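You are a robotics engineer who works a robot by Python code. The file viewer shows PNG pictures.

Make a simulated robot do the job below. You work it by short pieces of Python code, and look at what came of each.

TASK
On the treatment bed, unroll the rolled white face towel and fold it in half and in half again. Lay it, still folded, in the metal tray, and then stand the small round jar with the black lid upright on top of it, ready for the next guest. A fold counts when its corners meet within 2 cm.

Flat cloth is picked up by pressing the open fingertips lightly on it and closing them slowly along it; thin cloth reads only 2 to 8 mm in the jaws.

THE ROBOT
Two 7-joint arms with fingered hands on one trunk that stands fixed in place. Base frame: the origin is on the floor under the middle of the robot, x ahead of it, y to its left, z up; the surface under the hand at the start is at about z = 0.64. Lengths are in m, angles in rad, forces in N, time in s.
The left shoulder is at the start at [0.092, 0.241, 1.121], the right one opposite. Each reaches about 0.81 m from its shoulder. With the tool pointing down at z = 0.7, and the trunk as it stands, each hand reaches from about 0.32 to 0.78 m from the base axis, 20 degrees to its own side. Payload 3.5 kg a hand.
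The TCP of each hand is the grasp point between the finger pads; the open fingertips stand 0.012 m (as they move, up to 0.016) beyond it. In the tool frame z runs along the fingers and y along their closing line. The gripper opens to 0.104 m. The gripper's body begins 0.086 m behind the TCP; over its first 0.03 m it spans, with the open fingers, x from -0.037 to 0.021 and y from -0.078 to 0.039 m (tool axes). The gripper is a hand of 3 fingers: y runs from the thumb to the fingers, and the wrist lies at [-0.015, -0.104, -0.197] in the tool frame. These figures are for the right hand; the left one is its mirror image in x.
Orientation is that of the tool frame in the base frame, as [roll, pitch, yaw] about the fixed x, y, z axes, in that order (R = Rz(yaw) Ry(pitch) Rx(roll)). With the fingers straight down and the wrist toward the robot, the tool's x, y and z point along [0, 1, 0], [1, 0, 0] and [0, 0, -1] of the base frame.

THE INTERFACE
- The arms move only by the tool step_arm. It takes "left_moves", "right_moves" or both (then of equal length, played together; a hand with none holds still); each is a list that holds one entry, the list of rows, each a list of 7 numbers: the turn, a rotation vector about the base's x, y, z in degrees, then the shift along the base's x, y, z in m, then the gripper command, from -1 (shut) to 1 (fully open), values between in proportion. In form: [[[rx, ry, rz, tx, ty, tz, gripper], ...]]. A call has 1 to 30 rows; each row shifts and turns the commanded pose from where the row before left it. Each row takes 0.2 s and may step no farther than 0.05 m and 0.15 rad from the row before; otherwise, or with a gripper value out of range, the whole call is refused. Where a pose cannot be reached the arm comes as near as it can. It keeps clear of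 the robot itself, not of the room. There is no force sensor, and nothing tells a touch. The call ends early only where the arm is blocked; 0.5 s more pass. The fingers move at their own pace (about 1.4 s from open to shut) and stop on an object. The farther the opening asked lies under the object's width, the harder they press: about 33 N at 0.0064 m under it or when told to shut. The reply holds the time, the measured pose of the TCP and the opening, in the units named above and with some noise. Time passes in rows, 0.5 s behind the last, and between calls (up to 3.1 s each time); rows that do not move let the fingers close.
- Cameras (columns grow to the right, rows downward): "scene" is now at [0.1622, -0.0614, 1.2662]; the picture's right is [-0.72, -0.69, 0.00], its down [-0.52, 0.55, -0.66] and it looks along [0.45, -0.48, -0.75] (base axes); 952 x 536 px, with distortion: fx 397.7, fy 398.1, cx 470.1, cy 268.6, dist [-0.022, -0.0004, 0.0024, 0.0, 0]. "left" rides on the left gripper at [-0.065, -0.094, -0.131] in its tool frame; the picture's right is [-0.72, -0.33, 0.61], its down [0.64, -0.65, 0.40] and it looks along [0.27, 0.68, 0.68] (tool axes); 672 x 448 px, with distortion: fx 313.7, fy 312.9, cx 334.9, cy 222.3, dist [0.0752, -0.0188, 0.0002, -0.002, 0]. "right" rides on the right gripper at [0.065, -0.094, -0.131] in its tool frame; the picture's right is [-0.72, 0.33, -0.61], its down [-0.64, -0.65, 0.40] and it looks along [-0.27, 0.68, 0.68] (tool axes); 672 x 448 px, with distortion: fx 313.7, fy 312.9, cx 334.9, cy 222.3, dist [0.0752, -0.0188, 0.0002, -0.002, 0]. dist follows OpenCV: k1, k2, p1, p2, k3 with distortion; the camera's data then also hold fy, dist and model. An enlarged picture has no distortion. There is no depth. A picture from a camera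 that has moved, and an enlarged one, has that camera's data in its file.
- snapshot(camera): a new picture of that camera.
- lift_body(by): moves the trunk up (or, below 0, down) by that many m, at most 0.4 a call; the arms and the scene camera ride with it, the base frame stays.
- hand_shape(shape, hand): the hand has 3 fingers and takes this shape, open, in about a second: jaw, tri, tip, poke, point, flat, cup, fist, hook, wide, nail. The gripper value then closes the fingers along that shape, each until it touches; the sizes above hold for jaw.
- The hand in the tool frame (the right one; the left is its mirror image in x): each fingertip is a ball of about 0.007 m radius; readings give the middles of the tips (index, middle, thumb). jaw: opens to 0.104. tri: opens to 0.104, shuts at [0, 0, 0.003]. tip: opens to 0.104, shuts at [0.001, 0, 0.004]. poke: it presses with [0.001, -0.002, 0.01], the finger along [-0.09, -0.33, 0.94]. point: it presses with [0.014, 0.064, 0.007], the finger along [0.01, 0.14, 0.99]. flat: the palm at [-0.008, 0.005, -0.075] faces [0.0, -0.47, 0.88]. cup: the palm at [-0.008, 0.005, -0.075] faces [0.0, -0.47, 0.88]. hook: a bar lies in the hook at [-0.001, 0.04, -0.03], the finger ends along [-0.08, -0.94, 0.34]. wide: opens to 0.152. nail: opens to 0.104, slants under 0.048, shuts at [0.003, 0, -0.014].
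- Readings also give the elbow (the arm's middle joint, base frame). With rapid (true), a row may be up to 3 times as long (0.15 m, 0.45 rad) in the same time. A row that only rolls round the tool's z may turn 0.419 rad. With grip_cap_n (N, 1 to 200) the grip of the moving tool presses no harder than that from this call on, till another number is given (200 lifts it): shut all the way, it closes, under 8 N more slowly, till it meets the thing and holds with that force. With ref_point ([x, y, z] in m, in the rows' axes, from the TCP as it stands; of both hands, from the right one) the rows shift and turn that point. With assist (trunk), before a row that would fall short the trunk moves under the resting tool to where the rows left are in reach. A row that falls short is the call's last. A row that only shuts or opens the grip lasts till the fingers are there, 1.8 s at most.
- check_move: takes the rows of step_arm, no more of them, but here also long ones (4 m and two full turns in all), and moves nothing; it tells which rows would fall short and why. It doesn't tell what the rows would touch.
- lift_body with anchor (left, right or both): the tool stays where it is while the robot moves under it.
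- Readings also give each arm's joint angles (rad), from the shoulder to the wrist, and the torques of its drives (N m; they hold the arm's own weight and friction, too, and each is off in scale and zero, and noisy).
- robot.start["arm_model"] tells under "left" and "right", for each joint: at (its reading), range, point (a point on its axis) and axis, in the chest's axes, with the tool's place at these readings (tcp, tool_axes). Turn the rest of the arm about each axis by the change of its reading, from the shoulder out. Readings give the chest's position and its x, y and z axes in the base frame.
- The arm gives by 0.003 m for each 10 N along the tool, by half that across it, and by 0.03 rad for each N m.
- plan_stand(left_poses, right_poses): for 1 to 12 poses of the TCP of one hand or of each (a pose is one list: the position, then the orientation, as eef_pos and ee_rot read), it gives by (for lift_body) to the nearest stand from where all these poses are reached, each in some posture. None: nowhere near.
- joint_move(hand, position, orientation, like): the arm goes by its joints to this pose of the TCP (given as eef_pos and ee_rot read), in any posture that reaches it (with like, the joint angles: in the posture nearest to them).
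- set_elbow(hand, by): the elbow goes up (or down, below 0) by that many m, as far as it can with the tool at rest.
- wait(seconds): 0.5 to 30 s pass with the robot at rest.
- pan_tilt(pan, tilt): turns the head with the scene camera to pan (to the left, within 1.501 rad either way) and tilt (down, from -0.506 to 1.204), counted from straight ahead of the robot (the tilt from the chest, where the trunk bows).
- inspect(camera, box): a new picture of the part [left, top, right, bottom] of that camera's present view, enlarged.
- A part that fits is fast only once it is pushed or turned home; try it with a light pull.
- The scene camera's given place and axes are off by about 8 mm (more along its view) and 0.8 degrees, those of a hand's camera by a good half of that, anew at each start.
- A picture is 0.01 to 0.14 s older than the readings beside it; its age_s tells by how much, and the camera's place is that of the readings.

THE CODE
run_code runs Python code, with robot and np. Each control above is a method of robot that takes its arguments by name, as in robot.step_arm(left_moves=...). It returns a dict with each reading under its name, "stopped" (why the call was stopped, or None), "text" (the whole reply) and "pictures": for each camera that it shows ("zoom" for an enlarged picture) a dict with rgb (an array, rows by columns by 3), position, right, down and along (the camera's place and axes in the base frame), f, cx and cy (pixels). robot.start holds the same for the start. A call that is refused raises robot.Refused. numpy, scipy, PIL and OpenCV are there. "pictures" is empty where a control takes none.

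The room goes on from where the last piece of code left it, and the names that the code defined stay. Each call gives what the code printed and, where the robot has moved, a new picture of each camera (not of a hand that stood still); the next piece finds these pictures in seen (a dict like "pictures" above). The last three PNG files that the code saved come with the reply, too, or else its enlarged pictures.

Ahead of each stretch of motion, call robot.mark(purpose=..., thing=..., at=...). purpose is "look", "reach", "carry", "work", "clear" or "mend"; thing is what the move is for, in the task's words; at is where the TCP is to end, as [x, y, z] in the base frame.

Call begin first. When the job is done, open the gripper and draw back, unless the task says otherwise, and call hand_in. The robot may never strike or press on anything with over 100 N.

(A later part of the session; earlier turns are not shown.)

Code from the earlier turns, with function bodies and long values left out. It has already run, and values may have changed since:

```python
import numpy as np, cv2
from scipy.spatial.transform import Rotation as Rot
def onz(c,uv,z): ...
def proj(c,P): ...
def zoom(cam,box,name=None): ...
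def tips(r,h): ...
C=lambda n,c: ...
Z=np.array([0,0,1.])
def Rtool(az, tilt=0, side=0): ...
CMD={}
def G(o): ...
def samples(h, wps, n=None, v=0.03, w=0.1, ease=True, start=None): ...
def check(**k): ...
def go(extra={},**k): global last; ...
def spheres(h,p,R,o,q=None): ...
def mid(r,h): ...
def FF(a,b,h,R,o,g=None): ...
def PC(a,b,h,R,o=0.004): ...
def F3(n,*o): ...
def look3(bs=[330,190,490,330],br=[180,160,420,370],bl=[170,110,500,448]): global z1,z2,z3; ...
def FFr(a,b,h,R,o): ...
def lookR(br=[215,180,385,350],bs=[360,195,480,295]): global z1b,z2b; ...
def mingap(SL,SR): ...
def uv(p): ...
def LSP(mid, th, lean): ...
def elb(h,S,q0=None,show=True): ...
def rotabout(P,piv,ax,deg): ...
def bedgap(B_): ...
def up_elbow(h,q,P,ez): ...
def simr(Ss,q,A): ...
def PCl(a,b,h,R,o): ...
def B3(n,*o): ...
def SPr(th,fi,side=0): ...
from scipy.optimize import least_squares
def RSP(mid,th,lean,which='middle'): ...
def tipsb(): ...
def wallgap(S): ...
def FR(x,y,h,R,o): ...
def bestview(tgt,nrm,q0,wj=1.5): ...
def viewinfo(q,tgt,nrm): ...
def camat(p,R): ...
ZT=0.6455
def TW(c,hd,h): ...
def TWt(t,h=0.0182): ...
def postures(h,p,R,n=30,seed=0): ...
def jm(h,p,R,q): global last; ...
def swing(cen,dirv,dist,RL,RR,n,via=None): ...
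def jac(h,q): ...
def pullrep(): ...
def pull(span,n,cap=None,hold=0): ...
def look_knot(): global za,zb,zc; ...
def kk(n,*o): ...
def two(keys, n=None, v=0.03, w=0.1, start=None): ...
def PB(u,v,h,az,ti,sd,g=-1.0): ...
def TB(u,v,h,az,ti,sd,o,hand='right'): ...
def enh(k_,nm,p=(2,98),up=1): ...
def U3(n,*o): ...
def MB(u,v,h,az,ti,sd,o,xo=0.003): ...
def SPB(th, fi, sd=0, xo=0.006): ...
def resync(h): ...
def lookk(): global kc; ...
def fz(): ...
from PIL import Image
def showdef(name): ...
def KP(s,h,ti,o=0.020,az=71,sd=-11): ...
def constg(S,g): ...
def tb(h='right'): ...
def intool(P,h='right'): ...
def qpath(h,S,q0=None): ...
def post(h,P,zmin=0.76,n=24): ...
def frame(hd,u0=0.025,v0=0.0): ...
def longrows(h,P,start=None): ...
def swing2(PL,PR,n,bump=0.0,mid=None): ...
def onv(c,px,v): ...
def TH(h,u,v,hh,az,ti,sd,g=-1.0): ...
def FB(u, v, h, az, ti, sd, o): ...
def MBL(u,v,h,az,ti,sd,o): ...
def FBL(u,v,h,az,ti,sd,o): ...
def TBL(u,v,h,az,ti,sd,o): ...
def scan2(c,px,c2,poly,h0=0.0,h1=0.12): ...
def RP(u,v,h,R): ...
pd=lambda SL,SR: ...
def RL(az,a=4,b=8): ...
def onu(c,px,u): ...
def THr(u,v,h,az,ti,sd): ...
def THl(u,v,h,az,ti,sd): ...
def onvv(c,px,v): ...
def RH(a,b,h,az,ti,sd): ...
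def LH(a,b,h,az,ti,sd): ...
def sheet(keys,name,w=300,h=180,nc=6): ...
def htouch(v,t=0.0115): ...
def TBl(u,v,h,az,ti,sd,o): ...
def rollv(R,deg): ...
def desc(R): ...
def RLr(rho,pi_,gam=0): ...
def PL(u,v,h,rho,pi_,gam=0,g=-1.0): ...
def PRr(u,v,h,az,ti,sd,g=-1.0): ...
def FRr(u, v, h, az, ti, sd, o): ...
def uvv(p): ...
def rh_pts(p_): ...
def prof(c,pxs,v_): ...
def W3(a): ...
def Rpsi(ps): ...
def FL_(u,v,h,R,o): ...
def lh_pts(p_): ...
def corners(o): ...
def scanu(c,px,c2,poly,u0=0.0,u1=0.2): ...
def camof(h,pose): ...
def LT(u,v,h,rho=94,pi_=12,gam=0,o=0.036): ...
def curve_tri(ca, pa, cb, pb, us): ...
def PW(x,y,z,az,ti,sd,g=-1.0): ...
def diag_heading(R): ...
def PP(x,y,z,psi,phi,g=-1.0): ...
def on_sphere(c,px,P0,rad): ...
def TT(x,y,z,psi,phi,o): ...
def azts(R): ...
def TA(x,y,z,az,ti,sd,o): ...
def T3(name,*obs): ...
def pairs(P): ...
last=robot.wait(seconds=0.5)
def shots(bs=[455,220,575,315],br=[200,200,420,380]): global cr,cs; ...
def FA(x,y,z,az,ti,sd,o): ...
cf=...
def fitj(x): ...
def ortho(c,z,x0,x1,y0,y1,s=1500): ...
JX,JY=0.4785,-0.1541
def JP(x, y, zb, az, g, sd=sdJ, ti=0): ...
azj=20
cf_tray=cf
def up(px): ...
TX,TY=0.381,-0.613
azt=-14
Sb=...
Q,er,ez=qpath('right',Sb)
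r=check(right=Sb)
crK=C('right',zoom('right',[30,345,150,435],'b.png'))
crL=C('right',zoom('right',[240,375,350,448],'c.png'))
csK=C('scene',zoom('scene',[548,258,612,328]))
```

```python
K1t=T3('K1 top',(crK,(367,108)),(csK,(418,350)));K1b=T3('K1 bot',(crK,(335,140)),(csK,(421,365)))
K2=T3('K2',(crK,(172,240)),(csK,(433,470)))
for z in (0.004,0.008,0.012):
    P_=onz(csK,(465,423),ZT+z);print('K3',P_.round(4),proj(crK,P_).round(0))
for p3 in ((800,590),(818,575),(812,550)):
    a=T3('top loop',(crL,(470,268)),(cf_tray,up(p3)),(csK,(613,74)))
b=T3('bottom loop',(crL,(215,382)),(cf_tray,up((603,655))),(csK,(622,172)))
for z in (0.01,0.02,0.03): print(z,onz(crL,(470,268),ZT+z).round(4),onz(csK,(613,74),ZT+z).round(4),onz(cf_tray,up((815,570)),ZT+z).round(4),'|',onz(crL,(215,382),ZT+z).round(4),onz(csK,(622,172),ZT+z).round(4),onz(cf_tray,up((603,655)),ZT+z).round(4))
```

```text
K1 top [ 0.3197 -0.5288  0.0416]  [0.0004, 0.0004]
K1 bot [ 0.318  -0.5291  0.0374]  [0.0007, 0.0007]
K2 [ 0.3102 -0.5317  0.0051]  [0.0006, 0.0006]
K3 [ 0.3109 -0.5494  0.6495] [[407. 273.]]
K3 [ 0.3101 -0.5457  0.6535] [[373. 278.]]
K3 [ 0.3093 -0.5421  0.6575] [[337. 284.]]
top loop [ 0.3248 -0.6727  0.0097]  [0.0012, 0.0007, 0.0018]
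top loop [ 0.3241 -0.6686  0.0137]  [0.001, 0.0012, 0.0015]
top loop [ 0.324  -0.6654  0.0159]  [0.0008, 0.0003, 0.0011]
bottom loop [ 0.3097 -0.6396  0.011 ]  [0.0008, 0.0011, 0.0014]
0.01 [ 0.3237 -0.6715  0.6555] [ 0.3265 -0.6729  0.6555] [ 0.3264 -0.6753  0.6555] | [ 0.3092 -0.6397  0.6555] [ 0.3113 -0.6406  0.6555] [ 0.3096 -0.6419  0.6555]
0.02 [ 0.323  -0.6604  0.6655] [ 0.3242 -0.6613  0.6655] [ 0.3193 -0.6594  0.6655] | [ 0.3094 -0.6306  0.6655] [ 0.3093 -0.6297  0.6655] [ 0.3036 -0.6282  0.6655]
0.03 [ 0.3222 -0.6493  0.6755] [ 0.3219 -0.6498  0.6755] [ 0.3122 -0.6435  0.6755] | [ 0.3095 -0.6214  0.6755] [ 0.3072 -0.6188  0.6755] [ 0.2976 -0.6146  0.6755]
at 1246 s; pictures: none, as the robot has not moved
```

```python
S=samples('right',[JP(0.378,-0.621,ZT+0.033,azt,-1),JP(0.376,-0.618,ZT+0.0255,azt,-1),JP(0.3735,-0.6115,ZT+0.0205,azt,-1),JP(0.373,-0.6110,ZT+0.0185,azt,-1)],n=9)
r=check(right=S);w_=wallgap([(p,R,G(0.056)) for p,R,_ in S])
def shots3():
    global crK,crL,csK,cf
    cf=C('right',robot.snapshot(camera='right')['pictures']['right'])
    q=proj(cf,np.array([0.314,-0.536,ZT+0.02]))[0];q=np.clip(q,[60,45],[612,403]);crK=C('right',zoom('right',[int(q[0]-60),int(q[1]-45),int(q[0]+60),int(q[1]+45)],'b.png'))
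    q=proj(cf,np.array([0.318,-0.65,ZT+0.016]))[0];q=np.clip(q,[60,40],[612,408]);crL=C('right',zoom('right',[int(q[0]-60),int(q[1]-40),int(q[0]+60),int(q[1]+40)],'c.png'))
    csK=C('scene',zoom('scene',[548,258,612,328]));Image.fromarray(np.clip((csK['rgb'].astype(float)/255)**0.85*255,0,255).astype(np.uint8)).save('a.png')
if 'every row' in r['text'] and w_>0.006:
    robot.mark(purpose='carry',thing='jar onto the folded towel',at=[float(x) for x in S[-1][0]])
    go(right=S);print([(t-[0,0,ZT]).round(4) for t in tips(last,'right')]);shots3()
```

```text
every row is in reach
right fingertips at the last pose, as now bent (base frame): [[0.404, -0.612, 0.681], [0.4, -0.628, 0.686], [0.34, -0.601, 0.684]]
tray gap 0.026
right pos [ 0.3722 -0.6095  0.6884] err mm [-1.6 -1.6  1.6] rot err [-0.1 -0.2 -0.2] open 0.0491 
   q [0.723, 1.955, -1.292, 1.97, 0.229, -0.377, 1.496] tau [1.89, 11.54, 4.27, -0.45, 0.01, 0.02, 0.05] elbow [0.1055, -0.531, 1.1024]
t 1248.1 stopped None chest [0.1149, 0.0006, 1.0255] []
[array([ 0.4032, -0.6133,  0.0381]), array([ 0.3995, -0.6283,  0.0422]), array([ 0.3391, -0.6016,  0.0401])]
at 1248 s; pictures: scene, right, b.png, c.png, a.png
```

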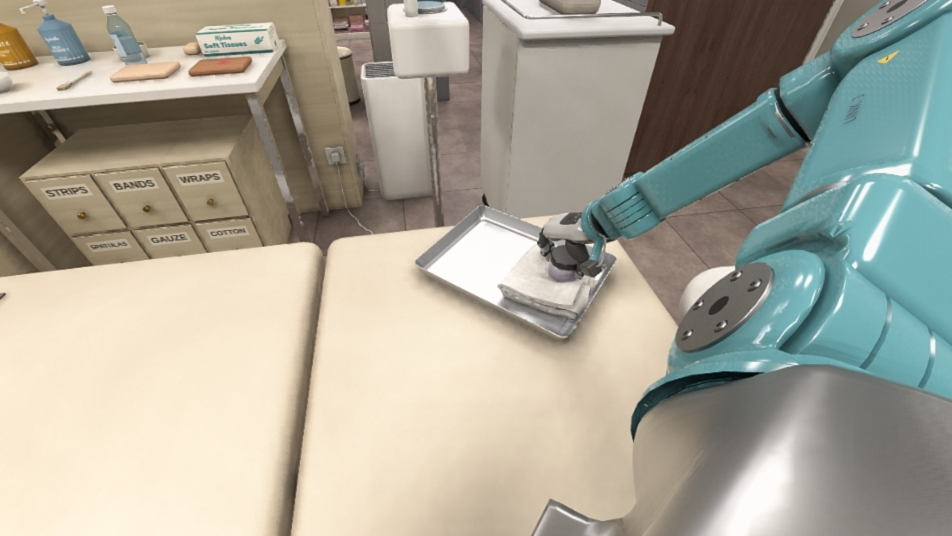

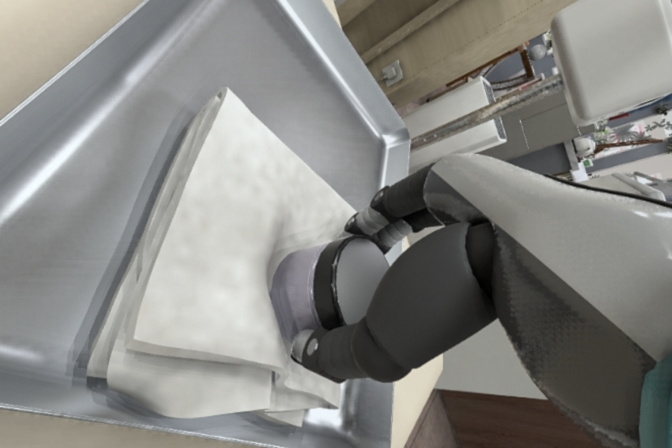

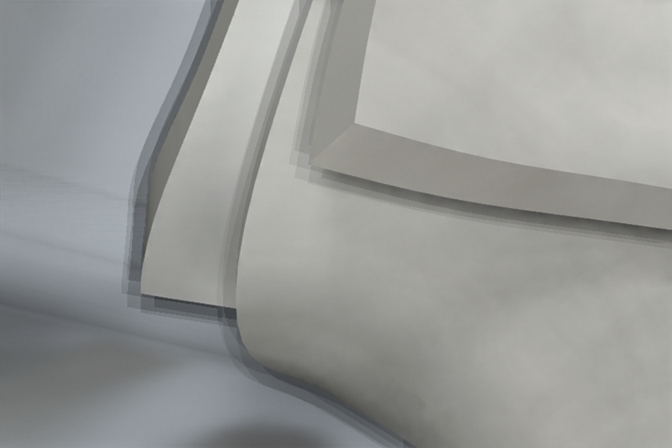

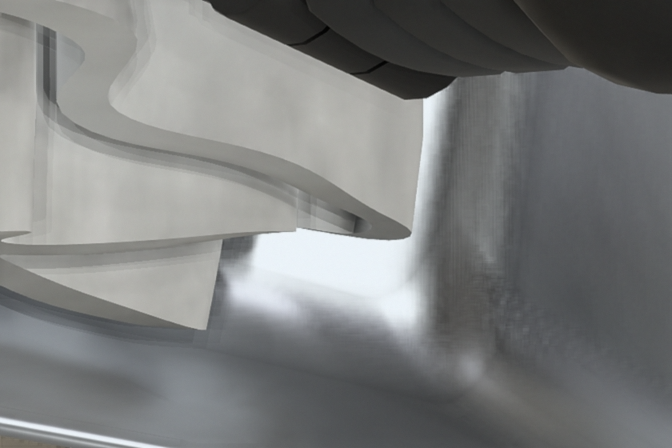

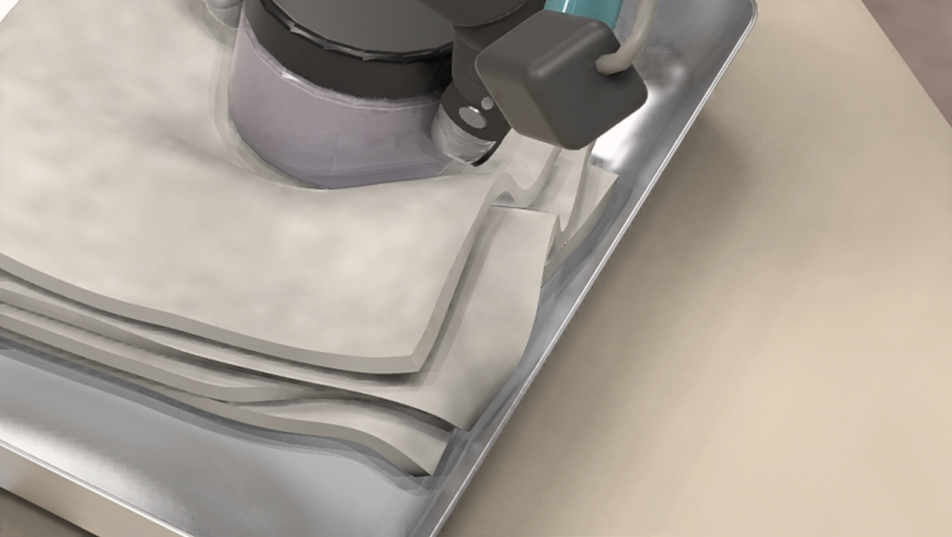

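```python
K1t=T3('K1 top',(crK,(355,123)),(csK,(413,357)));K1b=T3('K1 bot',(crK,(312,165)),(csK,(420,372)))
K2=T3('K2',(crK,(141,294)),(csK,(432,475)))
for z in (0.006,0.010,0.014): P_=onz(csK,(470,431),ZT+z);print('K3',P_.round(4),proj(crK,P_).round(0))
T3('BL',(crL,(206,329)),(csK,(617,175)))
for z in (0.011,0.018,0.025,0.032): print(z,'TL',onz(crL,(410,232),ZT+z).round(4),'BL',onz(crL,(206,329),ZT+z).round(4))
print(np.array(crL['position']).round(3))
```

```text
K1 top [ 0.319  -0.5265  0.0415]  [0.0011, 0.0011]
K1 bot [ 0.3166 -0.5264  0.0383]  [0.0012, 0.0012]
K2 [ 0.3091 -0.5308  0.0048]  [0.0014, 0.0014]
K3 [ 0.3085 -0.5461  0.6515] [[349. 336.]]
K3 [ 0.3077 -0.5425  0.6555] [[318. 338.]]
K3 [ 0.3069 -0.5388  0.6595] [[285. 340.]]
BL [ 0.3072 -0.6154  0.0325]  [0.0006, 0.0006]
0.011 TL [ 0.3217 -0.6676  0.6565] BL [ 0.3079 -0.6386  0.6565]
0.018 TL [ 0.3208 -0.6589  0.6635] BL [ 0.3077 -0.6313  0.6635]
0.025 TL [ 0.3199 -0.6502  0.6705] BL [ 0.3074 -0.624   0.6705]
0.032 TL [ 0.3189 -0.6415  0.6775] BL [ 0.3071 -0.6167  0.6775]
[ 0.303 -0.488  0.801]
at 1248 s; pictures: none, as the robot has not moved
```

```python
pc,Rc,_=CMD['right'];go_=G(0.078)
Srel=[(pc+Z*0.0005,Rc,G(0.060)),(pc+Z*0.001,Rc,G(0.069)),(pc+Z*0.002,Rc,go_)]
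tg=np.array([[0.320,-0.655,ZT+0.022],[0.308,-0.638,ZT+0.011],[0.318,-0.528,ZT+0.038],[0.309,-0.541,ZT+0.011]])
best=[]
for x,y,z in ((0.29,-0.66,0.075),(0.26,-0.66,0.075),(0.26,-0.70,0.075),(0.29,-0.70,0.075)):
  for az in (0,15,30):
    for ti,sd in ((20,-20),(30,-20),(20,-32),(32,-32)):
        ps=TA(x,y,ZT+z,az,ti,sd,0.078);c=camof('right',ps);q=proj(c,tg)
        if not((q[:2,0]<285)&(q[:2,1]<440)&(q[:2,0]>10)).all(): continue
        S=samples('right',[(pc+Z*0.052,Rc,go_),ps],start=Srel[-1],n=8,ease=False);Q,er,ez=qpath('right',S)
        d=tg[0]-c['position']
        best.append((round(np.degrees(np.arctan2(d[1],d[0]))),round(np.degrees(np.arctan2(-d[2],np.hypot(d[0],d[1])))),(x,y,az,ti,sd),round(er,4),Q[:,5].max().round(2),Q[-1].round(2).tolist(),q.round(0)[[0,2]].tolist()))
for b in sorted(best,key=lambda b:-b[0]):
    if b[3]<0.001 and b[4]<-0.25: print(b)
```

```text
(-47, 30, (0.29, -0.66, 0, 32, -32), np.float64(0.0), np.float64(-0.29), [1.93, 2.37, -2.22, 1.95, -1.45, -0.32, 2.3], [[188.0, 341.0], [-18.0, 84.0]])
(-50, 35, (0.29, -0.66, 0, 20, -32), np.float64(0.0), np.float64(-0.3), [1.7, 2.25, -2.07, 2.0, -0.8, -0.3, 1.75], [[204.0, 320.0], [20.0, 71.0]])
at 1248 s; pictures: none, as the robot has not moved
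```

```python
best=[]
for x,y,z in ((0.31,-0.63,0.08),(0.29,-0.66,0.08),(0.31,-0.68,0.08)):
  for az in (15,30,45):
    for ti,sd in ((0,-14),(10,-14),(0,-28),(12,-28),(0,-40),(15,-40)):
        ps=TA(x,y,ZT+z,az,ti,sd,0.078);c=camof('right',ps);q=proj(c,tg)
        if not((q[:2,0]<285)&(q[:2,1]<440)&(q[:2,0]>10)).all(): continue
        S=samples('right',[(pc+Z*0.052,Rc,go_),ps],start=Srel[-1],n=12,ease=False);Q,er,ez=qpath('right',S)
        d=tg[0]-c['position']
        best.append((round(np.degrees(np.arctan2(d[1],d[0]))),round(np.degrees(np.arctan2(-d[2],np.hypot(d[0],d[1])))),(x,y,az,ti,sd),round(float(er),4),float(np.abs(np.diff(Q,axis=0)).max().round(2)),Q[-1].round(2).tolist(),q.round(0)[[0,2]].tolist()))
for b in sorted(best,key=lambda b:-b[0]):
    if b[3]<0.001 and b[4]<0.3: print(b)
```

```text
(2, 52, (0.31, -0.68, 45, 10, -14), 0.0, 0.15, [1.12, 1.9, -1.63, 1.27, 0.03, 1.01, 0.84], [[220.0, 327.0], [201.0, 127.0]])
(-4, 57, (0.31, -0.68, 45, 0, -14), 0.0, 0.12, [0.84, 1.94, -1.41, 1.4, -0.04, 0.83, 0.89], [[233.0, 312.0], [225.0, 108.0]])
(-6, 48, (0.29, -0.66, 45, 10, -14), 0.0, 0.13, [1.18, 1.98, -1.7, 1.41, 0.02, 0.96, 0.81], [[252.0, 353.0], [231.0, 161.0]])
(-6, 43, (0.31, -0.68, 45, 12, -28), 0.0, 0.14, [1.63, 2.05, -1.94, 1.46, -0.1, 0.82, 0.72], [[202.0, 315.0], [203.0, 94.0]])
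(-10, 34, (0.31, -0.68, 45, 15, -40), 0.0, 0.18, [2.05, 2.24, -2.09, 1.56, -0.34, 0.74, 0.7], [[188.0, 307.0], [207.0, 66.0]])
(-11, 48, (0.31, -0.68, 45, 0, -28), 0.0, 0.11, [1.31, 2.04, -1.73, 1.6, -0.15, 0.59, 0.75], [[221.0, 297.0], [241.0, 77.0]])
(-12, 52, (0.29, -0.66, 45, 0, -14), 0.0, 0.11, [0.92, 2.01, -1.5, 1.54, -0.03, 0.77, 0.86], [[263.0, 338.0], [254.0, 145.0]])
(-12, 39, (0.29, -0.66, 45, 12, -28), 0.0, 0.14, [1.65, 2.15, -1.95, 1.58, -0.15, 0.78, 0.72], [[230.0, 343.0], [229.0, 138.0]])
(-12, 54, (0.31, -0.68, 30, 10, -14), 0.0, 0.13, [1.2, 1.97, -1.68, 1.43, 0.07, 0.74, 0.97], [[209.0, 327.0], [137.0, 107.0]])
(-15, 39, (0.31, -0.68, 45, 0, -40), 0.0, 0.13, [1.74, 2.17, -1.97, 1.72, -0.39, 0.47, 0.71], [[213.0, 284.0], [265.0, 54.0]])
(-16, 31, (0.29, -0.66, 45, 15, -40), 0.0, 0.18, [2.03, 2.33, -2.08, 1.66, -0.38, 0.73, 0.7], [[211.0, 335.0], [228.0, 117.0]])
(-17, 43, (0.29, -0.66, 45, 0, -28), 0.0, 0.1, [1.36, 2.12, -1.78, 1.72, -0.18, 0.55, 0.74], [[246.0, 325.0], [264.0, 123.0]])
(-18, 49, (0.29, -0.66, 30, 10, -14), 0.0, 0.12, [1.26, 2.05, -1.74, 1.55, 0.05, 0.69, 0.95], [[247.0, 342.0], [183.0, 143.0]])
(-19, 59, (0.31, -0.68, 30, 0, -14), 0.0, 0.11, [0.83, 1.98, -1.41, 1.5, 0.05, 0.61, 1.03], [[222.0, 311.0], [159.0, 89.0]])
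(-20, 51, (0.31, -0.63, 45, 10, -14), 0.0, 0.12, [1.15, 2.0, -1.64, 1.56, -0.0, 0.83, 0.85], [[235.0, 420.0], [213.0, 196.0]])
(-20, 35, (0.29, -0.66, 45, 0, -40), 0.0, 0.13, [1.74, 2.26, -1.99, 1.82, -0.44, 0.45, 0.73], [[232.0, 313.0], [280.0, 106.0]])
(-20, 45, (0.31, -0.68, 30, 12, -28), 0.0, 0.13, [1.69, 2.13, -1.94, 1.63, -0.18, 0.5, 0.92], [[193.0, 314.0], [141.0, 60.0]])
(-24, 41, (0.31, -0.63, 45, 12, -28), 0.0, 0.13, [1.63, 2.15, -1.93, 1.72, -0.17, 0.66, 0.76], [[211.0, 411.0], [210.0, 175.0]])
(-24, 53, (0.29, -0.66, 30, 0, -14), 0.0, 0.1, [0.92, 2.05, -1.51, 1.63, 0.04, 0.55, 1.0], [[259.0, 327.0], [205.0, 126.0]])
(-24, 40, (0.29, -0.66, 30, 12, -28), 0.0, 0.13, [1.7, 2.22, -1.96, 1.74, -0.22, 0.47, 0.92], [[226.0, 331.0], [185.0, 110.0]])
(-25, 36, (0.31, -0.68, 30, 15, -40), 0.0, 0.17, [2.08, 2.32, -2.1, 1.74, -0.53, 0.4, 0.97], [[179.0, 306.0], [152.0, 19.0]])
(-26, 49, (0.31, -0.68, 30, 0, -28), 0.0, 0.09, [1.27, 2.06, -1.7, 1.72, -0.15, 0.32, 0.95], [[211.0, 296.0], [178.0, 43.0]])
(-27, 32, (0.31, -0.63, 45, 15, -40), 0.0, 0.18, [2.02, 2.34, -2.09, 1.8, -0.42, 0.6, 0.76], [[190.0, 406.0], [210.0, 157.0]])
(-27, 56, (0.31, -0.68, 15, 10, -14), 0.0, 0.11, [1.26, 2.03, -1.7, 1.57, 0.08, 0.46, 1.11], [[198.0, 329.0], [48.0, 98.0]])
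(-28, 54, (0.31, -0.63, 45, 0, -14), 0.0, 0.1, [0.87, 2.03, -1.42, 1.67, -0.05, 0.66, 0.91], [[241.0, 401.0], [233.0, 182.0]])
(-28, 31, (0.29, -0.66, 30, 15, -40), 0.0, 0.17, [2.06, 2.41, -2.09, 1.84, -0.56, 0.39, 0.97], [[208.0, 322.0], [191.0, 83.0]])
(-30, 50, (0.29, -0.66, 15, 10, -14), 0.0, 0.1, [1.33, 2.11, -1.77, 1.68, 0.04, 0.42, 1.11], [[239.0, 332.0], [120.0, 133.0]])
(-30, 44, (0.29, -0.66, 30, 0, -28), 0.0, 0.08, [1.32, 2.14, -1.76, 1.83, -0.19, 0.28, 0.95], [[243.0, 314.0], [220.0, 95.0]])
(-30, 41, (0.31, -0.68, 30, 0, -40), 0.0, 0.14, [1.63, 2.15, -1.93, 1.85, -0.5, 0.13, 1.02], [[204.0, 282.0], [212.0, 7.0]])
(-31, 44, (0.31, -0.63, 45, 0, -28), 0.0, 0.09, [1.31, 2.11, -1.73, 1.84, -0.21, 0.43, 0.8], [[219.0, 387.0], [240.0, 162.0]])
(-32, 36, (0.31, -0.63, 45, 0, -40), 0.0, 0.12, [1.69, 2.23, -1.98, 1.94, -0.49, 0.31, 0.8], [[201.0, 375.0], [253.0, 146.0]])
(-32, 36, (0.29, -0.66, 30, 0, -40), 0.0, 0.13, [1.63, 2.23, -1.96, 1.95, -0.56, 0.1, 1.04], [[231.0, 301.0], [244.0, 71.0]])
(-33, 50, (0.31, -0.63, 30, 10, -14), 0.0, 0.1, [1.24, 2.06, -1.69, 1.69, 0.03, 0.57, 0.98], [[242.0, 409.0], [171.0, 191.0]])
(-34, 60, (0.31, -0.68, 15, 0, -14), 0.0, 0.09, [0.79, 2.01, -1.39, 1.59, 0.13, 0.38, 1.18], [[211.0, 313.0], [70.0, 83.0]])
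(-36, 46, (0.31, -0.68, 15, 12, -28), 0.0, 0.13, [1.68, 2.15, -1.93, 1.77, -0.29, 0.17, 1.18], [[182.0, 317.0], [44.0, 33.0]])
(-37, 40, (0.31, -0.63, 30, 12, -28), 0.0, 0.13, [1.68, 2.21, -1.95, 1.86, -0.26, 0.35, 0.98], [[218.0, 399.0], [171.0, 165.0]])
(-37, 54, (0.29, -0.66, 15, 0, -14), 0.0, 0.08, [0.9, 2.07, -1.49, 1.71, 0.11, 0.33, 1.15], [[252.0, 317.0], [140.0, 118.0]])
(-37, 41, (0.29, -0.66, 15, 12, -28), 0.0, 0.13, [1.68, 2.24, -1.96, 1.87, -0.34, 0.15, 1.19], [[220.0, 321.0], [122.0, 90.0]])
(-40, 53, (0.31, -0.63, 30, 0, -14), 0.0, 0.08, [0.87, 2.06, -1.43, 1.75, 0.03, 0.44, 1.05], [[250.0, 390.0], [190.0, 177.0]])
(-40, 31, (0.31, -0.63, 30, 15, -40), 0.0, 0.16, [2.03, 2.39, -2.12, 1.96, -0.64, 0.26, 1.06], [[197.0, 394.0], [176.0, 144.0]])
(-41, 32, (0.29, -0.66, 15, 15, -40), 0.0, 0.19, [1.91, 2.35, -2.11, 1.98, -0.86, -0.04, 1.45], [[203.0, 312.0], [133.0, 52.0]])
(-41, 37, (0.31, -0.68, 15, 15, -40), 0.0, 0.2, [1.93, 2.27, -2.1, 1.89, -0.82, -0.02, 1.44], [[170.0, 309.0], [56.0, -29.0]])
(-42, 51, (0.31, -0.68, 15, 0, -28), 0.0, 0.09, [1.13, 2.06, -1.61, 1.8, -0.13, 0.04, 1.17], [[200.0, 298.0], [81.0, 18.0]])
(-43, 44, (0.31, -0.63, 30, 0, -28), 0.0, 0.07, [1.25, 2.12, -1.69, 1.94, -0.22, 0.15, 1.02], [[228.0, 377.0], [200.0, 151.0]])
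(-43, 45, (0.29, -0.66, 15, 0, -28), 0.0, 0.09, [1.2, 2.12, -1.68, 1.91, -0.19, -0.0, 1.19], [[238.0, 304.0], [155.0, 75.0]])
(-45, 49, (0.31, -0.63, 15, 10, -14), 0.0, 0.08, [1.3, 2.1, -1.72, 1.81, 0.02, 0.29, 1.15], [[247.0, 396.0], [121.0, 198.0]])
(-45, 35, (0.31, -0.63, 30, 0, -40), 0.0, 0.12, [1.5, 2.18, -1.91, 2.05, -0.6, -0.05, 1.15], [[210.0, 365.0], [218.0, 131.0]])
(-46, 37, (0.29, -0.66, 15, 0, -40), 0.0, 0.12, [1.24, 2.13, -1.78, 2.03, -0.56, -0.3, 1.38], [[228.0, 291.0], [186.0, 40.0]])
(-46, 42, (0.31, -0.68, 15, 0, -40), 0.0, 0.12, [1.22, 2.07, -1.73, 1.94, -0.51, -0.25, 1.36], [[194.0, 284.0], [117.0, -39.0]])
(-50, 40, (0.31, -0.63, 15, 12, -28), 0.0, 0.12, [1.62, 2.2, -1.93, 1.99, -0.39, 0.01, 1.27], [[223.0, 386.0], [120.0, 168.0]])
(-52, 52, (0.31, -0.63, 15, 0, -14), 0.0, 0.06, [0.84, 2.08, -1.41, 1.83, 0.1, 0.21, 1.19], [[256.0, 379.0], [138.0, 185.0]])
(-53, 31, (0.31, -0.63, 15, 15, -40), 0.0, 0.16, [1.66, 2.22, -2.07, 2.09, -0.93, -0.3, 1.64], [[203.0, 380.0], [129.0, 145.0]])
(-56, 43, (0.31, -0.63, 15, 0, -28), 0.0, 0.07, [1.07, 2.1, -1.58, 2.01, -0.18, -0.12, 1.24], [[234.0, 366.0], [147.0, 154.0]])
(-58, 35, (0.31, -0.63, 15, 0, -40), 0.0, 0.11, [1.05, 2.08, -1.64, 2.13, -0.48, -0.44, 1.38], [[217.0, 353.0], [168.0, 130.0]])
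at 1248 s; pictures: none, as the robot has not moved
```

```python
ps=TA(0.300,-0.662,ZT+0.085,36,6,-15,0.078)
Sv=samples('right',[(pc+Z*0.03,Rc,go_),(pc+np.array([-0.002,0,0.052]),Rtool(azt+4,1,-14),go_),ps],start=Srel[-1],n=15)
S=Srel+constg(Sv,go_)
A=np.array([spheres('right',s[0],s[1],0.078) for s in Sv]);jc=np.array([0.3715,-0.612])
dj=np.hypot(A[:,:30,0]-jc[0],A[:,:30,1]-jc[1])-0.029-A[:,:30,3];dz=A[:,:30,2]-A[:,:30,3]-(ZT+0.066);print('jar clearance',np.maximum(dj,dz).min(1).round(3))
r=check(right=S);w_=wallgap(S)
if 'every row' in r['text'] and w_>0.006 and np.maximum(dj,dz).min()>0.004:
    robot.mark(purpose='clear',thing='jar on the folded towel',at=[float(x) for x in S[-1][0]])
    go(right=S);shots3()
```

```text
jar clearance [0.009 0.009 0.009 0.016 0.016 0.016 0.017 0.018 0.018 0.018 0.019 0.019 0.019 0.019 0.019]
every row is in reach
right fingertips at the last pose, as now bent (base frame): [[0.359, -0.614, 0.736], [0.367, -0.627, 0.741], [0.309, -0.656, 0.732]]
tray gap 0.020
right pos [ 0.336  -0.6357  0.738 ] err mm [-0.3 -1.  -0.2] rot err [ 0.1 -0.2 -0.2] open 0.0777 
   q [1.211, 2.025, -1.658, 1.543, -0.082, 0.712, 0.998] tau [0.13, 8.85, 5.13, -1.9, 0.47, 0.24, 0.11] elbow [0.0472, -0.5234, 1.0859]
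t 1253.3 stopped None chest [0.1129, 0.0002, 1.0262] []
at 1253 s; pictures: scene, right, b.png, c.png, a.png
```

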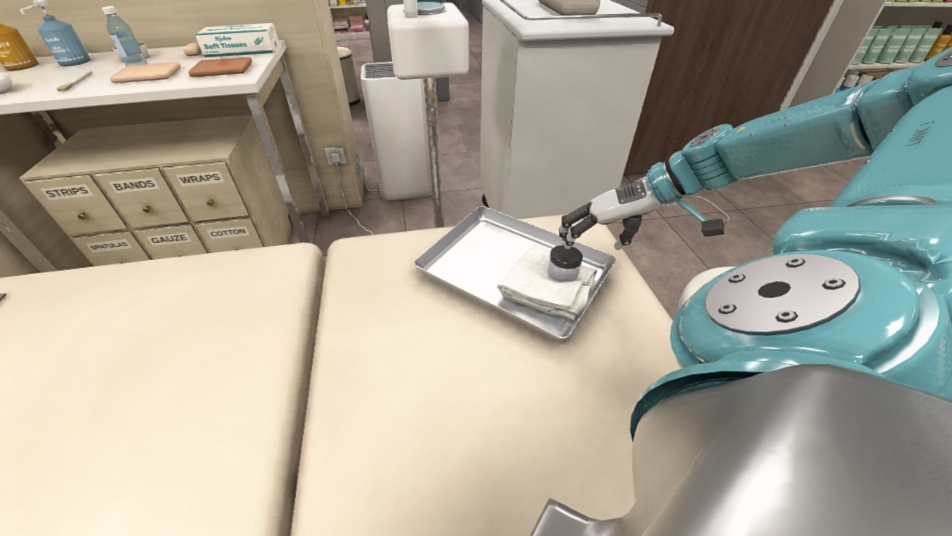

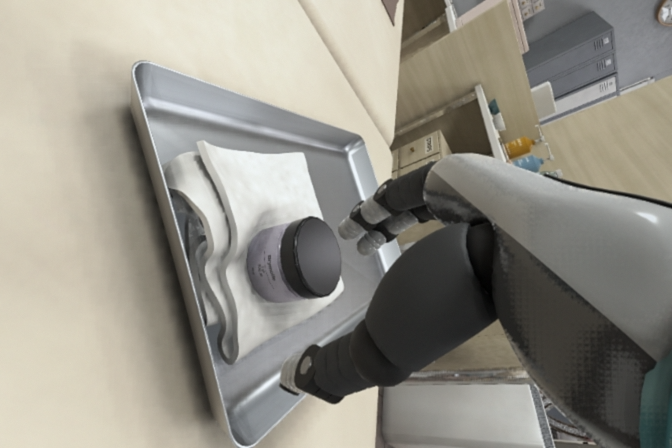

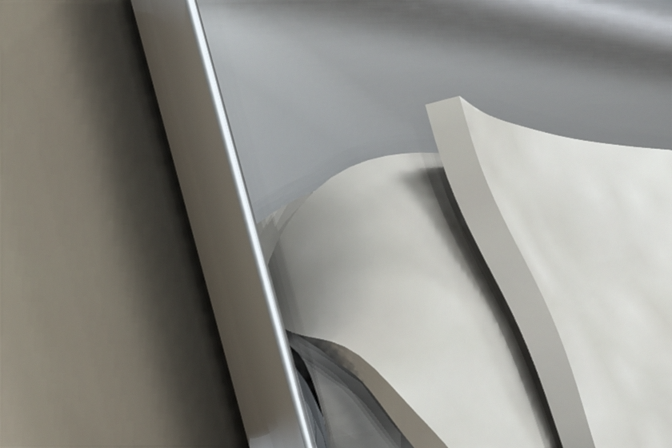

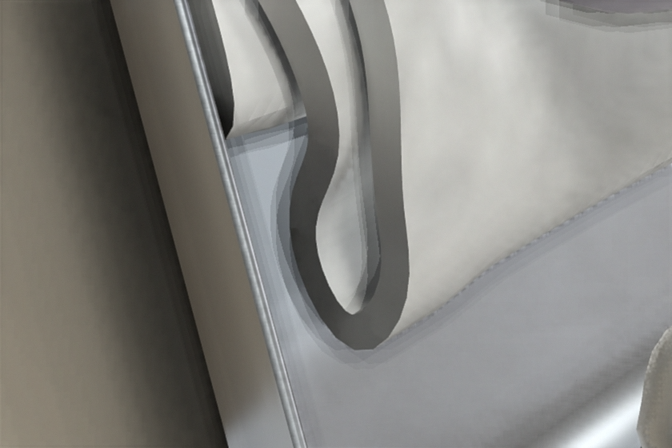

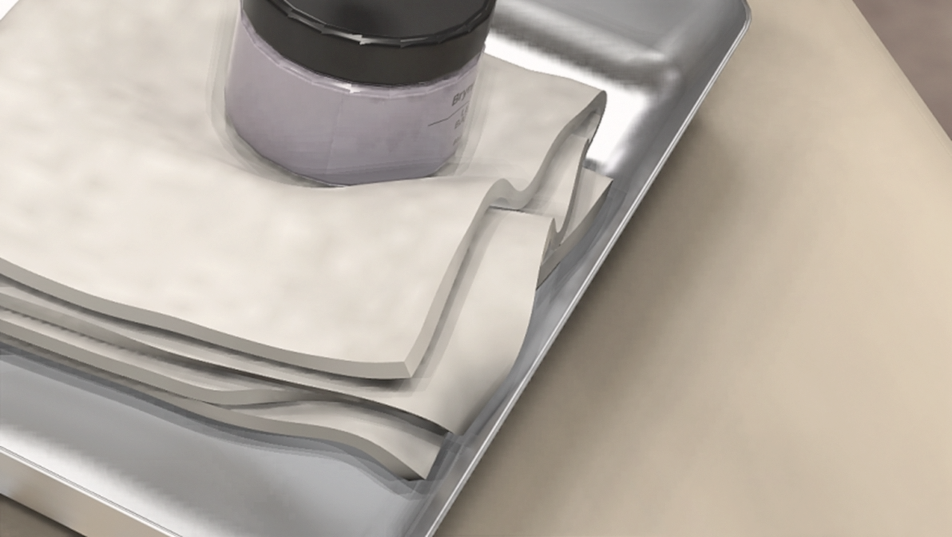

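```python
print(np.array(crL['position']).round(3))
K1t=T3('K1 top',(crK,(460,97)),(csK,(405,361)));K1b=T3('K1 bot',(crK,(426,105)),(csK,(411,377)))
for p in ((360,349),(385,343),(404,310)): T3('TL %s'%(p,),(crL,p),(csK,(604,91)))
T3('TL inner tip',(crL,(354,314)),(csK,(597,110)))
T3('BL',(crL,(229,137)),(csK,(612,179)))
for k,px in (('K2',(427,480)),('K3',(464,437))):
    for z in (0.004,0.008,0.012,0.016):
        P_=onz(csK,px,ZT+z);print(k,P_.round(4),proj(crK,P_).round(0))
crE=C('right',zoom('right',[120,120,360,380],'b.png'))
csJ=C('scene',zoom('scene',[535,235,597,290],'a.png'))
```

```text
[ 0.189 -0.615  0.839]
K1 top [ 0.3205 -0.5264  0.0414]  [0.0001, 0.0001]
K1 bot [ 0.3183 -0.5261  0.0378]  [0.0, 0.0]
TL (360, 349) [ 0.3237 -0.6661  0.0099]  [0.002, 0.002]
TL (385, 343) [ 0.3245 -0.6658  0.0114]  [0.0006, 0.0006]
TL (404, 310) [ 0.3242 -0.6621  0.0154]  [0.0001, 0.0001]
TL inner tip [ 0.324 -0.662  0.008]  [0.0007, 0.0007]
BL [ 0.311  -0.6368  0.0121]  [0.0002, 0.0002]
K2 [ 0.3102 -0.5308  0.6495] [[230. 237.]]
K2 [ 0.3094 -0.5274  0.6535] [[234. 200.]]
K2 [ 0.3086 -0.5239  0.6575] [[238. 162.]]
K2 [ 0.3078 -0.5204  0.6615] [[241. 123.]]
K3 [ 0.3086 -0.5473  0.6495] [[248. 355.]]
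K3 [ 0.3078 -0.5437  0.6535] [[252. 318.]]
K3 [ 0.307  -0.5401  0.6575] [[256. 280.]]
K3 [ 0.3062 -0.5365  0.6615] [[260. 241.]]
at 1253 s; pictures: b.png, a.png
```

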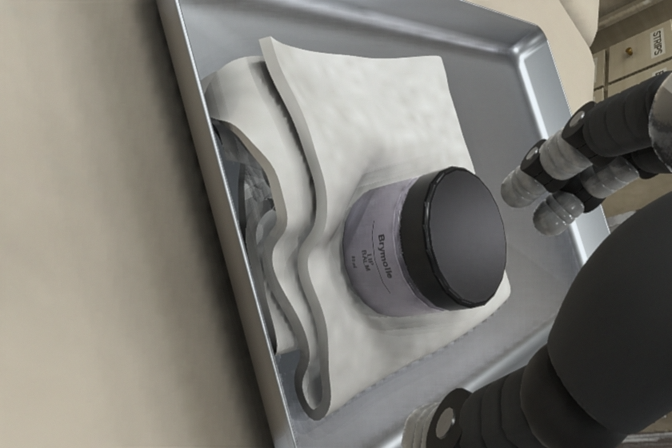

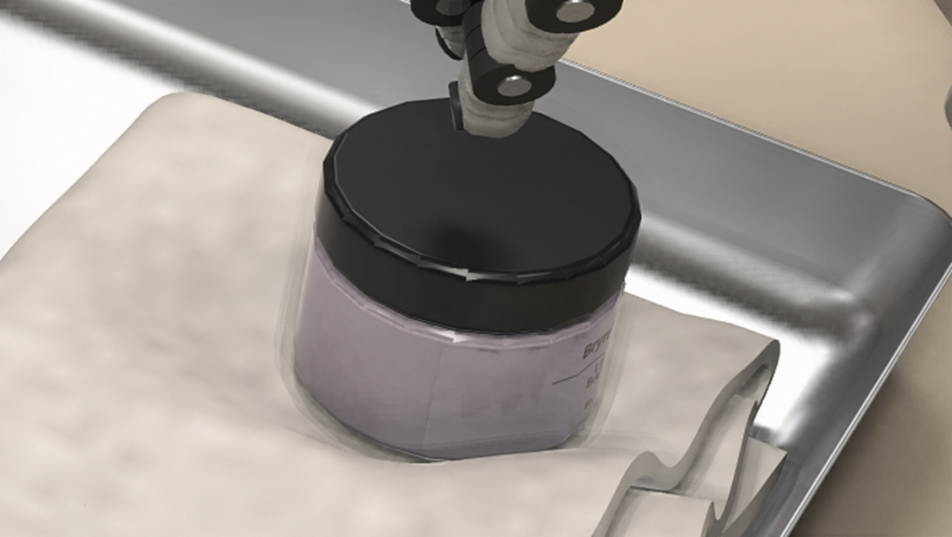

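```python
lidS=[(323,165),(337,137),(365,116),(407,102),(560,118),(600,148),(626,180),(640,215)]
lidR=[(449,167),(468,172),(488,192),(502,222),(507,255),(503,283),(492,301)]
def circ_pts(x,dz,r=0.0289,n=360):
    cx,cy,cz,ax,ay=x;R=Rot.from_rotvec([ax,ay,0]).as_matrix();t=np.linspace(0,2*np.pi,n)
    return np.array([cx,cy,cz])+np.c_[r*np.cos(t),r*np.sin(t),np.full(n,dz)]@R.T
shS=[(316,240),(345,285),(400,320),(455,334),(520,336),(580,320)]
shR=[(409,190),(402,220),(403,250),(413,283),(428,304)]
def fitJ(x):
    out=[]
    for c,pts,dz in ((csJ,lidS,0.0428),(crE,lidR,0.0428),(csJ,shS,0.0285),(crE,shR,0.0285)):
        q=proj(c,circ_pts(x,dz))
        for p in pts: out.append(np.hypot(*(q-np.array(p)).T).min()*np.linalg.norm(x[:3]-np.array(c['position']))/c['f'])
    return np.array(out)*1000
s_=least_squares(fitJ,[0.372,-0.611,ZT+0.02,0,0],diff_step=1e-3,x_scale=[.001,.001,.001,.02,.02]);print(s_.x.round(4),'base h',round(s_.x[2]-ZT,4),'tilt deg',np.degrees(np.hypot(*s_.x[3:])).round(1),'res mm',np.abs(s_.fun).max().round(1))
for px in ((255,443),(285,414)): print('far rim',onz(cf,px,0.673).round(4))
cs=C('scene',zoom('scene',[485,230,625,335]));Image.fromarray(np.clip((cs['rgb'].astype(float)/255)**0.9*255,0,255).astype(np.uint8)).save('a.png')
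```

```text
[ 0.3716 -0.6127  0.6666  0.0823  0.0741] base h 0.0211 tilt deg 6.3 res mm 1.4
far rim [ 0.3131 -0.706   0.673 ]
far rim [ 0.339  -0.7057  0.673 ]
at 1253 s; pictures: a.png
```

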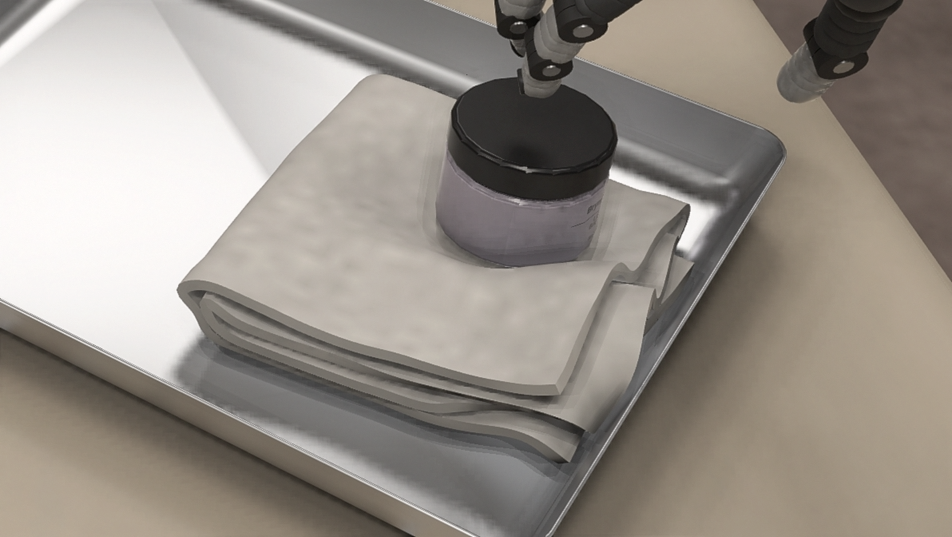

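```python
oS=0.076
def SP(x,y,h,az,ti=-1,sd=-14):
    # pose by the point midway between thumb and fingertips
    R=Rtool(az,ti,sd);return (np.array([x,y,ZT+h])-R@np.array([-0.001,0,0.0035]),R,G(oS))
cx_,cy_,azs=0.3755,-0.6125,-10
gS=CMD['right'][2];oS=(gS+1)*0.052
Sp=constg(samples('right',[SP(cx_-0.004,cy_-0.002,0.086,azs+5),SP(cx_,cy_,0.066,azs),SP(cx_,cy_,0.0235,azs)],n=14),gS)
Sq=constg(samples('right',[SP(cx_,cy_-0.012,0.0235,azs)],start=Sp[-1],n=5),gS)
def jarclear(S,jx,o):
    R=Rot.from_rotvec([jx[3],jx[4],0]).as_matrix();m=[]
    for s in S:
        A=spheres('right',s[0],s[1],o)[:33];L=(A[:,:3]-jx[:3])@R
        m.append(np.maximum(np.hypot(L[:,0],L[:,1])-0.029-A[:,3],L[:,2]-0.043-A[:,3]).min())
    return np.round(m,3)
jx=s_.x.copy();print(jarclear(Sp,jx,oS))
A=spheres('right',Sp[-1][0],Sp[-1][1],oS);print((A[[0,10,20],:3]-[0,0,ZT]).round(4).tolist())
r=check(right=Sp+Sq);w_=wallgap(Sp+Sq);Q,er,ez=qpath('right',Sp+Sq);print(Q[-1].round(2),np.abs(np.diff(Q,axis=0)).max().round(2))
if 'every row' in r['text'] and w_>0.005 and jarclear(Sp,jx,oS).min()>0.004:
    robot.mark(purpose='mend',thing='folded towel: true its corners against the tray wall',at=[float(x) for x in Sq[-1][0]])
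    go(right=Sp+Sq);print([(t-[0,0,ZT]).round(4) for t in tips(last,'right')]);shots3()
```

```text
[0.02  0.02  0.02  0.019 0.019 0.018 0.018 0.017 0.016 0.015 0.01  0.008 0.007 0.006]
[[0.4219, -0.6139, 0.0205], [0.4191, -0.6302, 0.0246], [0.3304, -0.6034, 0.0245]]
every row is in reach
right fingertips at the last pose, as now bent (base frame): [[0.421, -0.627, 0.666], [0.418, -0.643, 0.67], [0.329, -0.616, 0.67]]
tray gap 0.011
[ 0.6   1.91 -1.22  1.85  0.12 -0.26  1.56] 0.11
right pos [ 0.375  -0.6238  0.6718] err mm [-0.9 -1.1 -0.4] rot err [ 0.  -0.3 -0.1] open 0.0778 
   q [0.618, 1.909, -1.244, 1.855, 0.113, -0.262, 1.56] tau [3.41, 12.52, 3.82, -1.43, -0.18, -0.3, 0.04] elbow [0.1175, -0.5334, 1.0927]
t 1257.4 stopped None chest [0.1129, 0.0003, 1.0262] []
[array([ 0.4203, -0.6272,  0.0197]), array([ 0.4182, -0.6429,  0.0234]), array([ 0.3279, -0.6157,  0.0241])]
at 1257 s; pictures: scene, right, b.png, c.png, a.png
```

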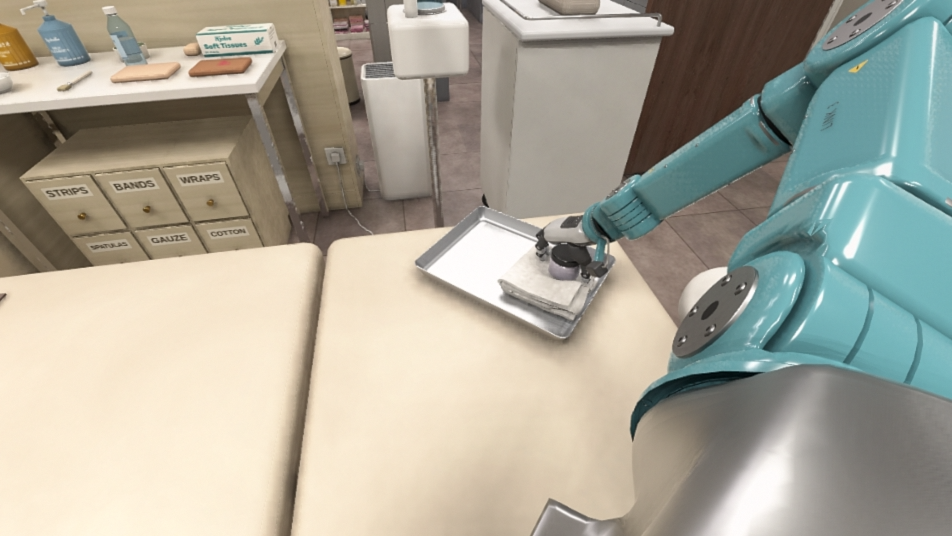

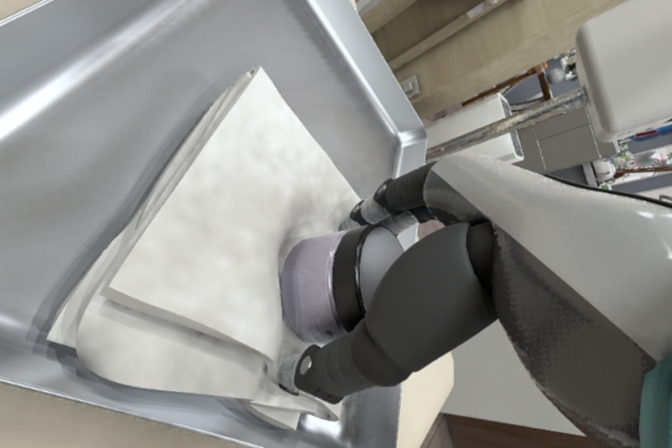

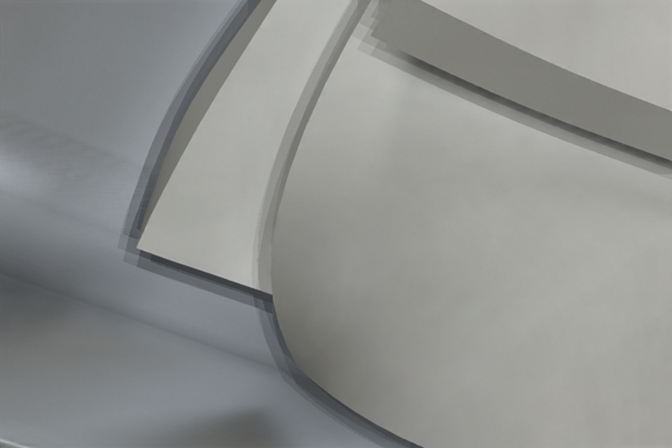

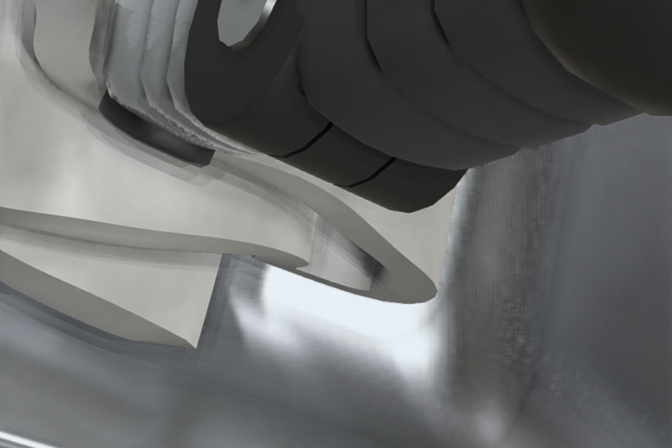

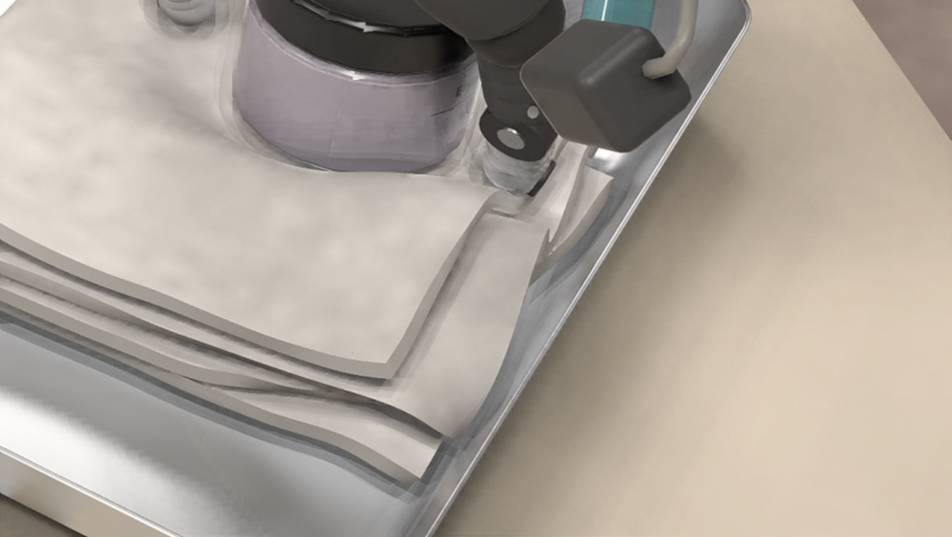

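```python
crK1=C('right',zoom('right',[40,265,160,385],'b.png'))
cs=C('scene',zoom('scene',[485,230,625,335]));Image.fromarray(np.clip((cs['rgb'].astype(float)/255)**0.9*255,0,255).astype(np.uint8)).save('a.png')
T3('K1 top',(cf,(110.5,286.5)),(csK,(386,363)));T3('K2',(crK,(137,248)),(csK,(423,479)))
print('CH',onz(cf,(260,67),ZT+0.024).round(4))
```

```text
K1 top [ 0.3249 -0.5297  0.0345]  [0.0004, 0.0004]
K2 [ 0.3108 -0.5306  0.004 ]  [0.0003, 0.0003]
CH [ 0.4588 -0.5255  0.6695]
at 1257 s; pictures: b.png, a.png
```

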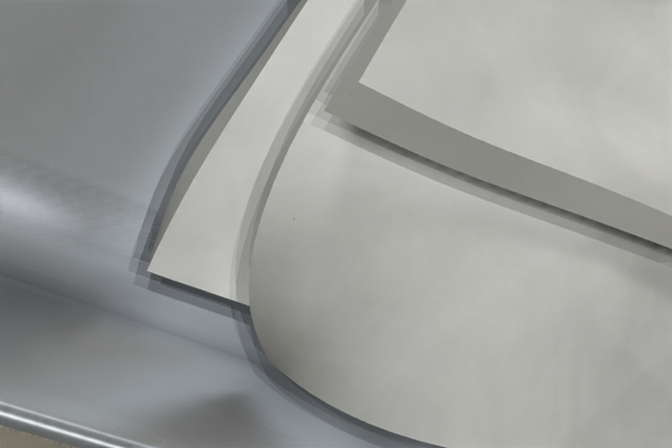

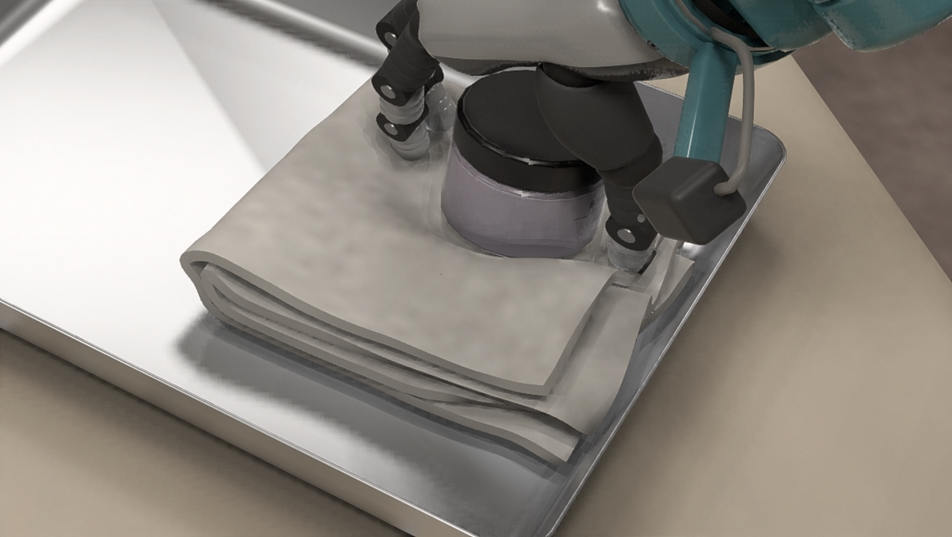

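```python
crE=C('right',zoom('right',[255,200,415,370],'b.png'))
csJ=C('scene',zoom('scene',[535,235,597,290],'a.png'))
```

```text
at 1257 s; pictures: b.png, a.png
```

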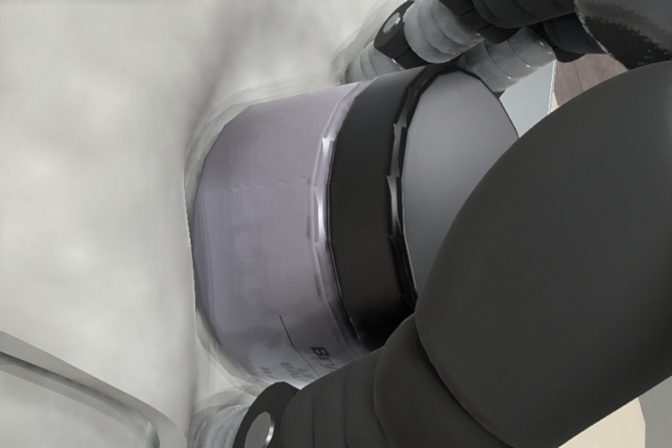

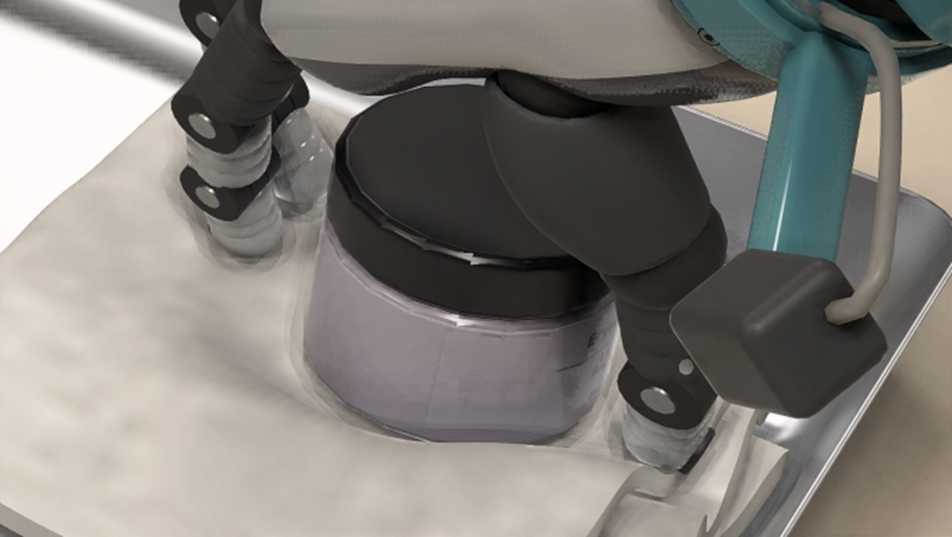

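```python
lidS=[(335,150),(350,120),(378,99),(420,87),(465,84)]
shS=[(327,222),(355,265),(405,305),(460,321),(525,321),(585,304)]
lidR=[(452,62),(480,77),(505,108),(520,137),(398,180),(402,250),(413,305)]
shR=[(360,84),(334,125),(322,190),(326,255),(345,320),(368,352)]
s_=least_squares(fitJ,[0.372,-0.62,ZT+0.02,0.05,0.05],diff_step=1e-3,x_scale=[.001,.001,.001,.02,.02]);jx=s_.x.copy();print(jx.round(4),'base h',round(jx[2]-ZT,4),'tilt deg',np.degrees(np.hypot(*jx[3:])).round(1),'res mm',np.abs(s_.fun).max().round(1))
print(Rot.from_rotvec([jx[3],jx[4],0]).as_matrix()[:,2].round(3))
```

```text
[ 0.3716 -0.6181  0.6664  0.0738  0.057 ] base h 0.0209 tilt deg 5.3 res mm 1.4
[ 0.057 -0.074  0.996]
at 1257 s; pictures: none, as the robot has not moved
```

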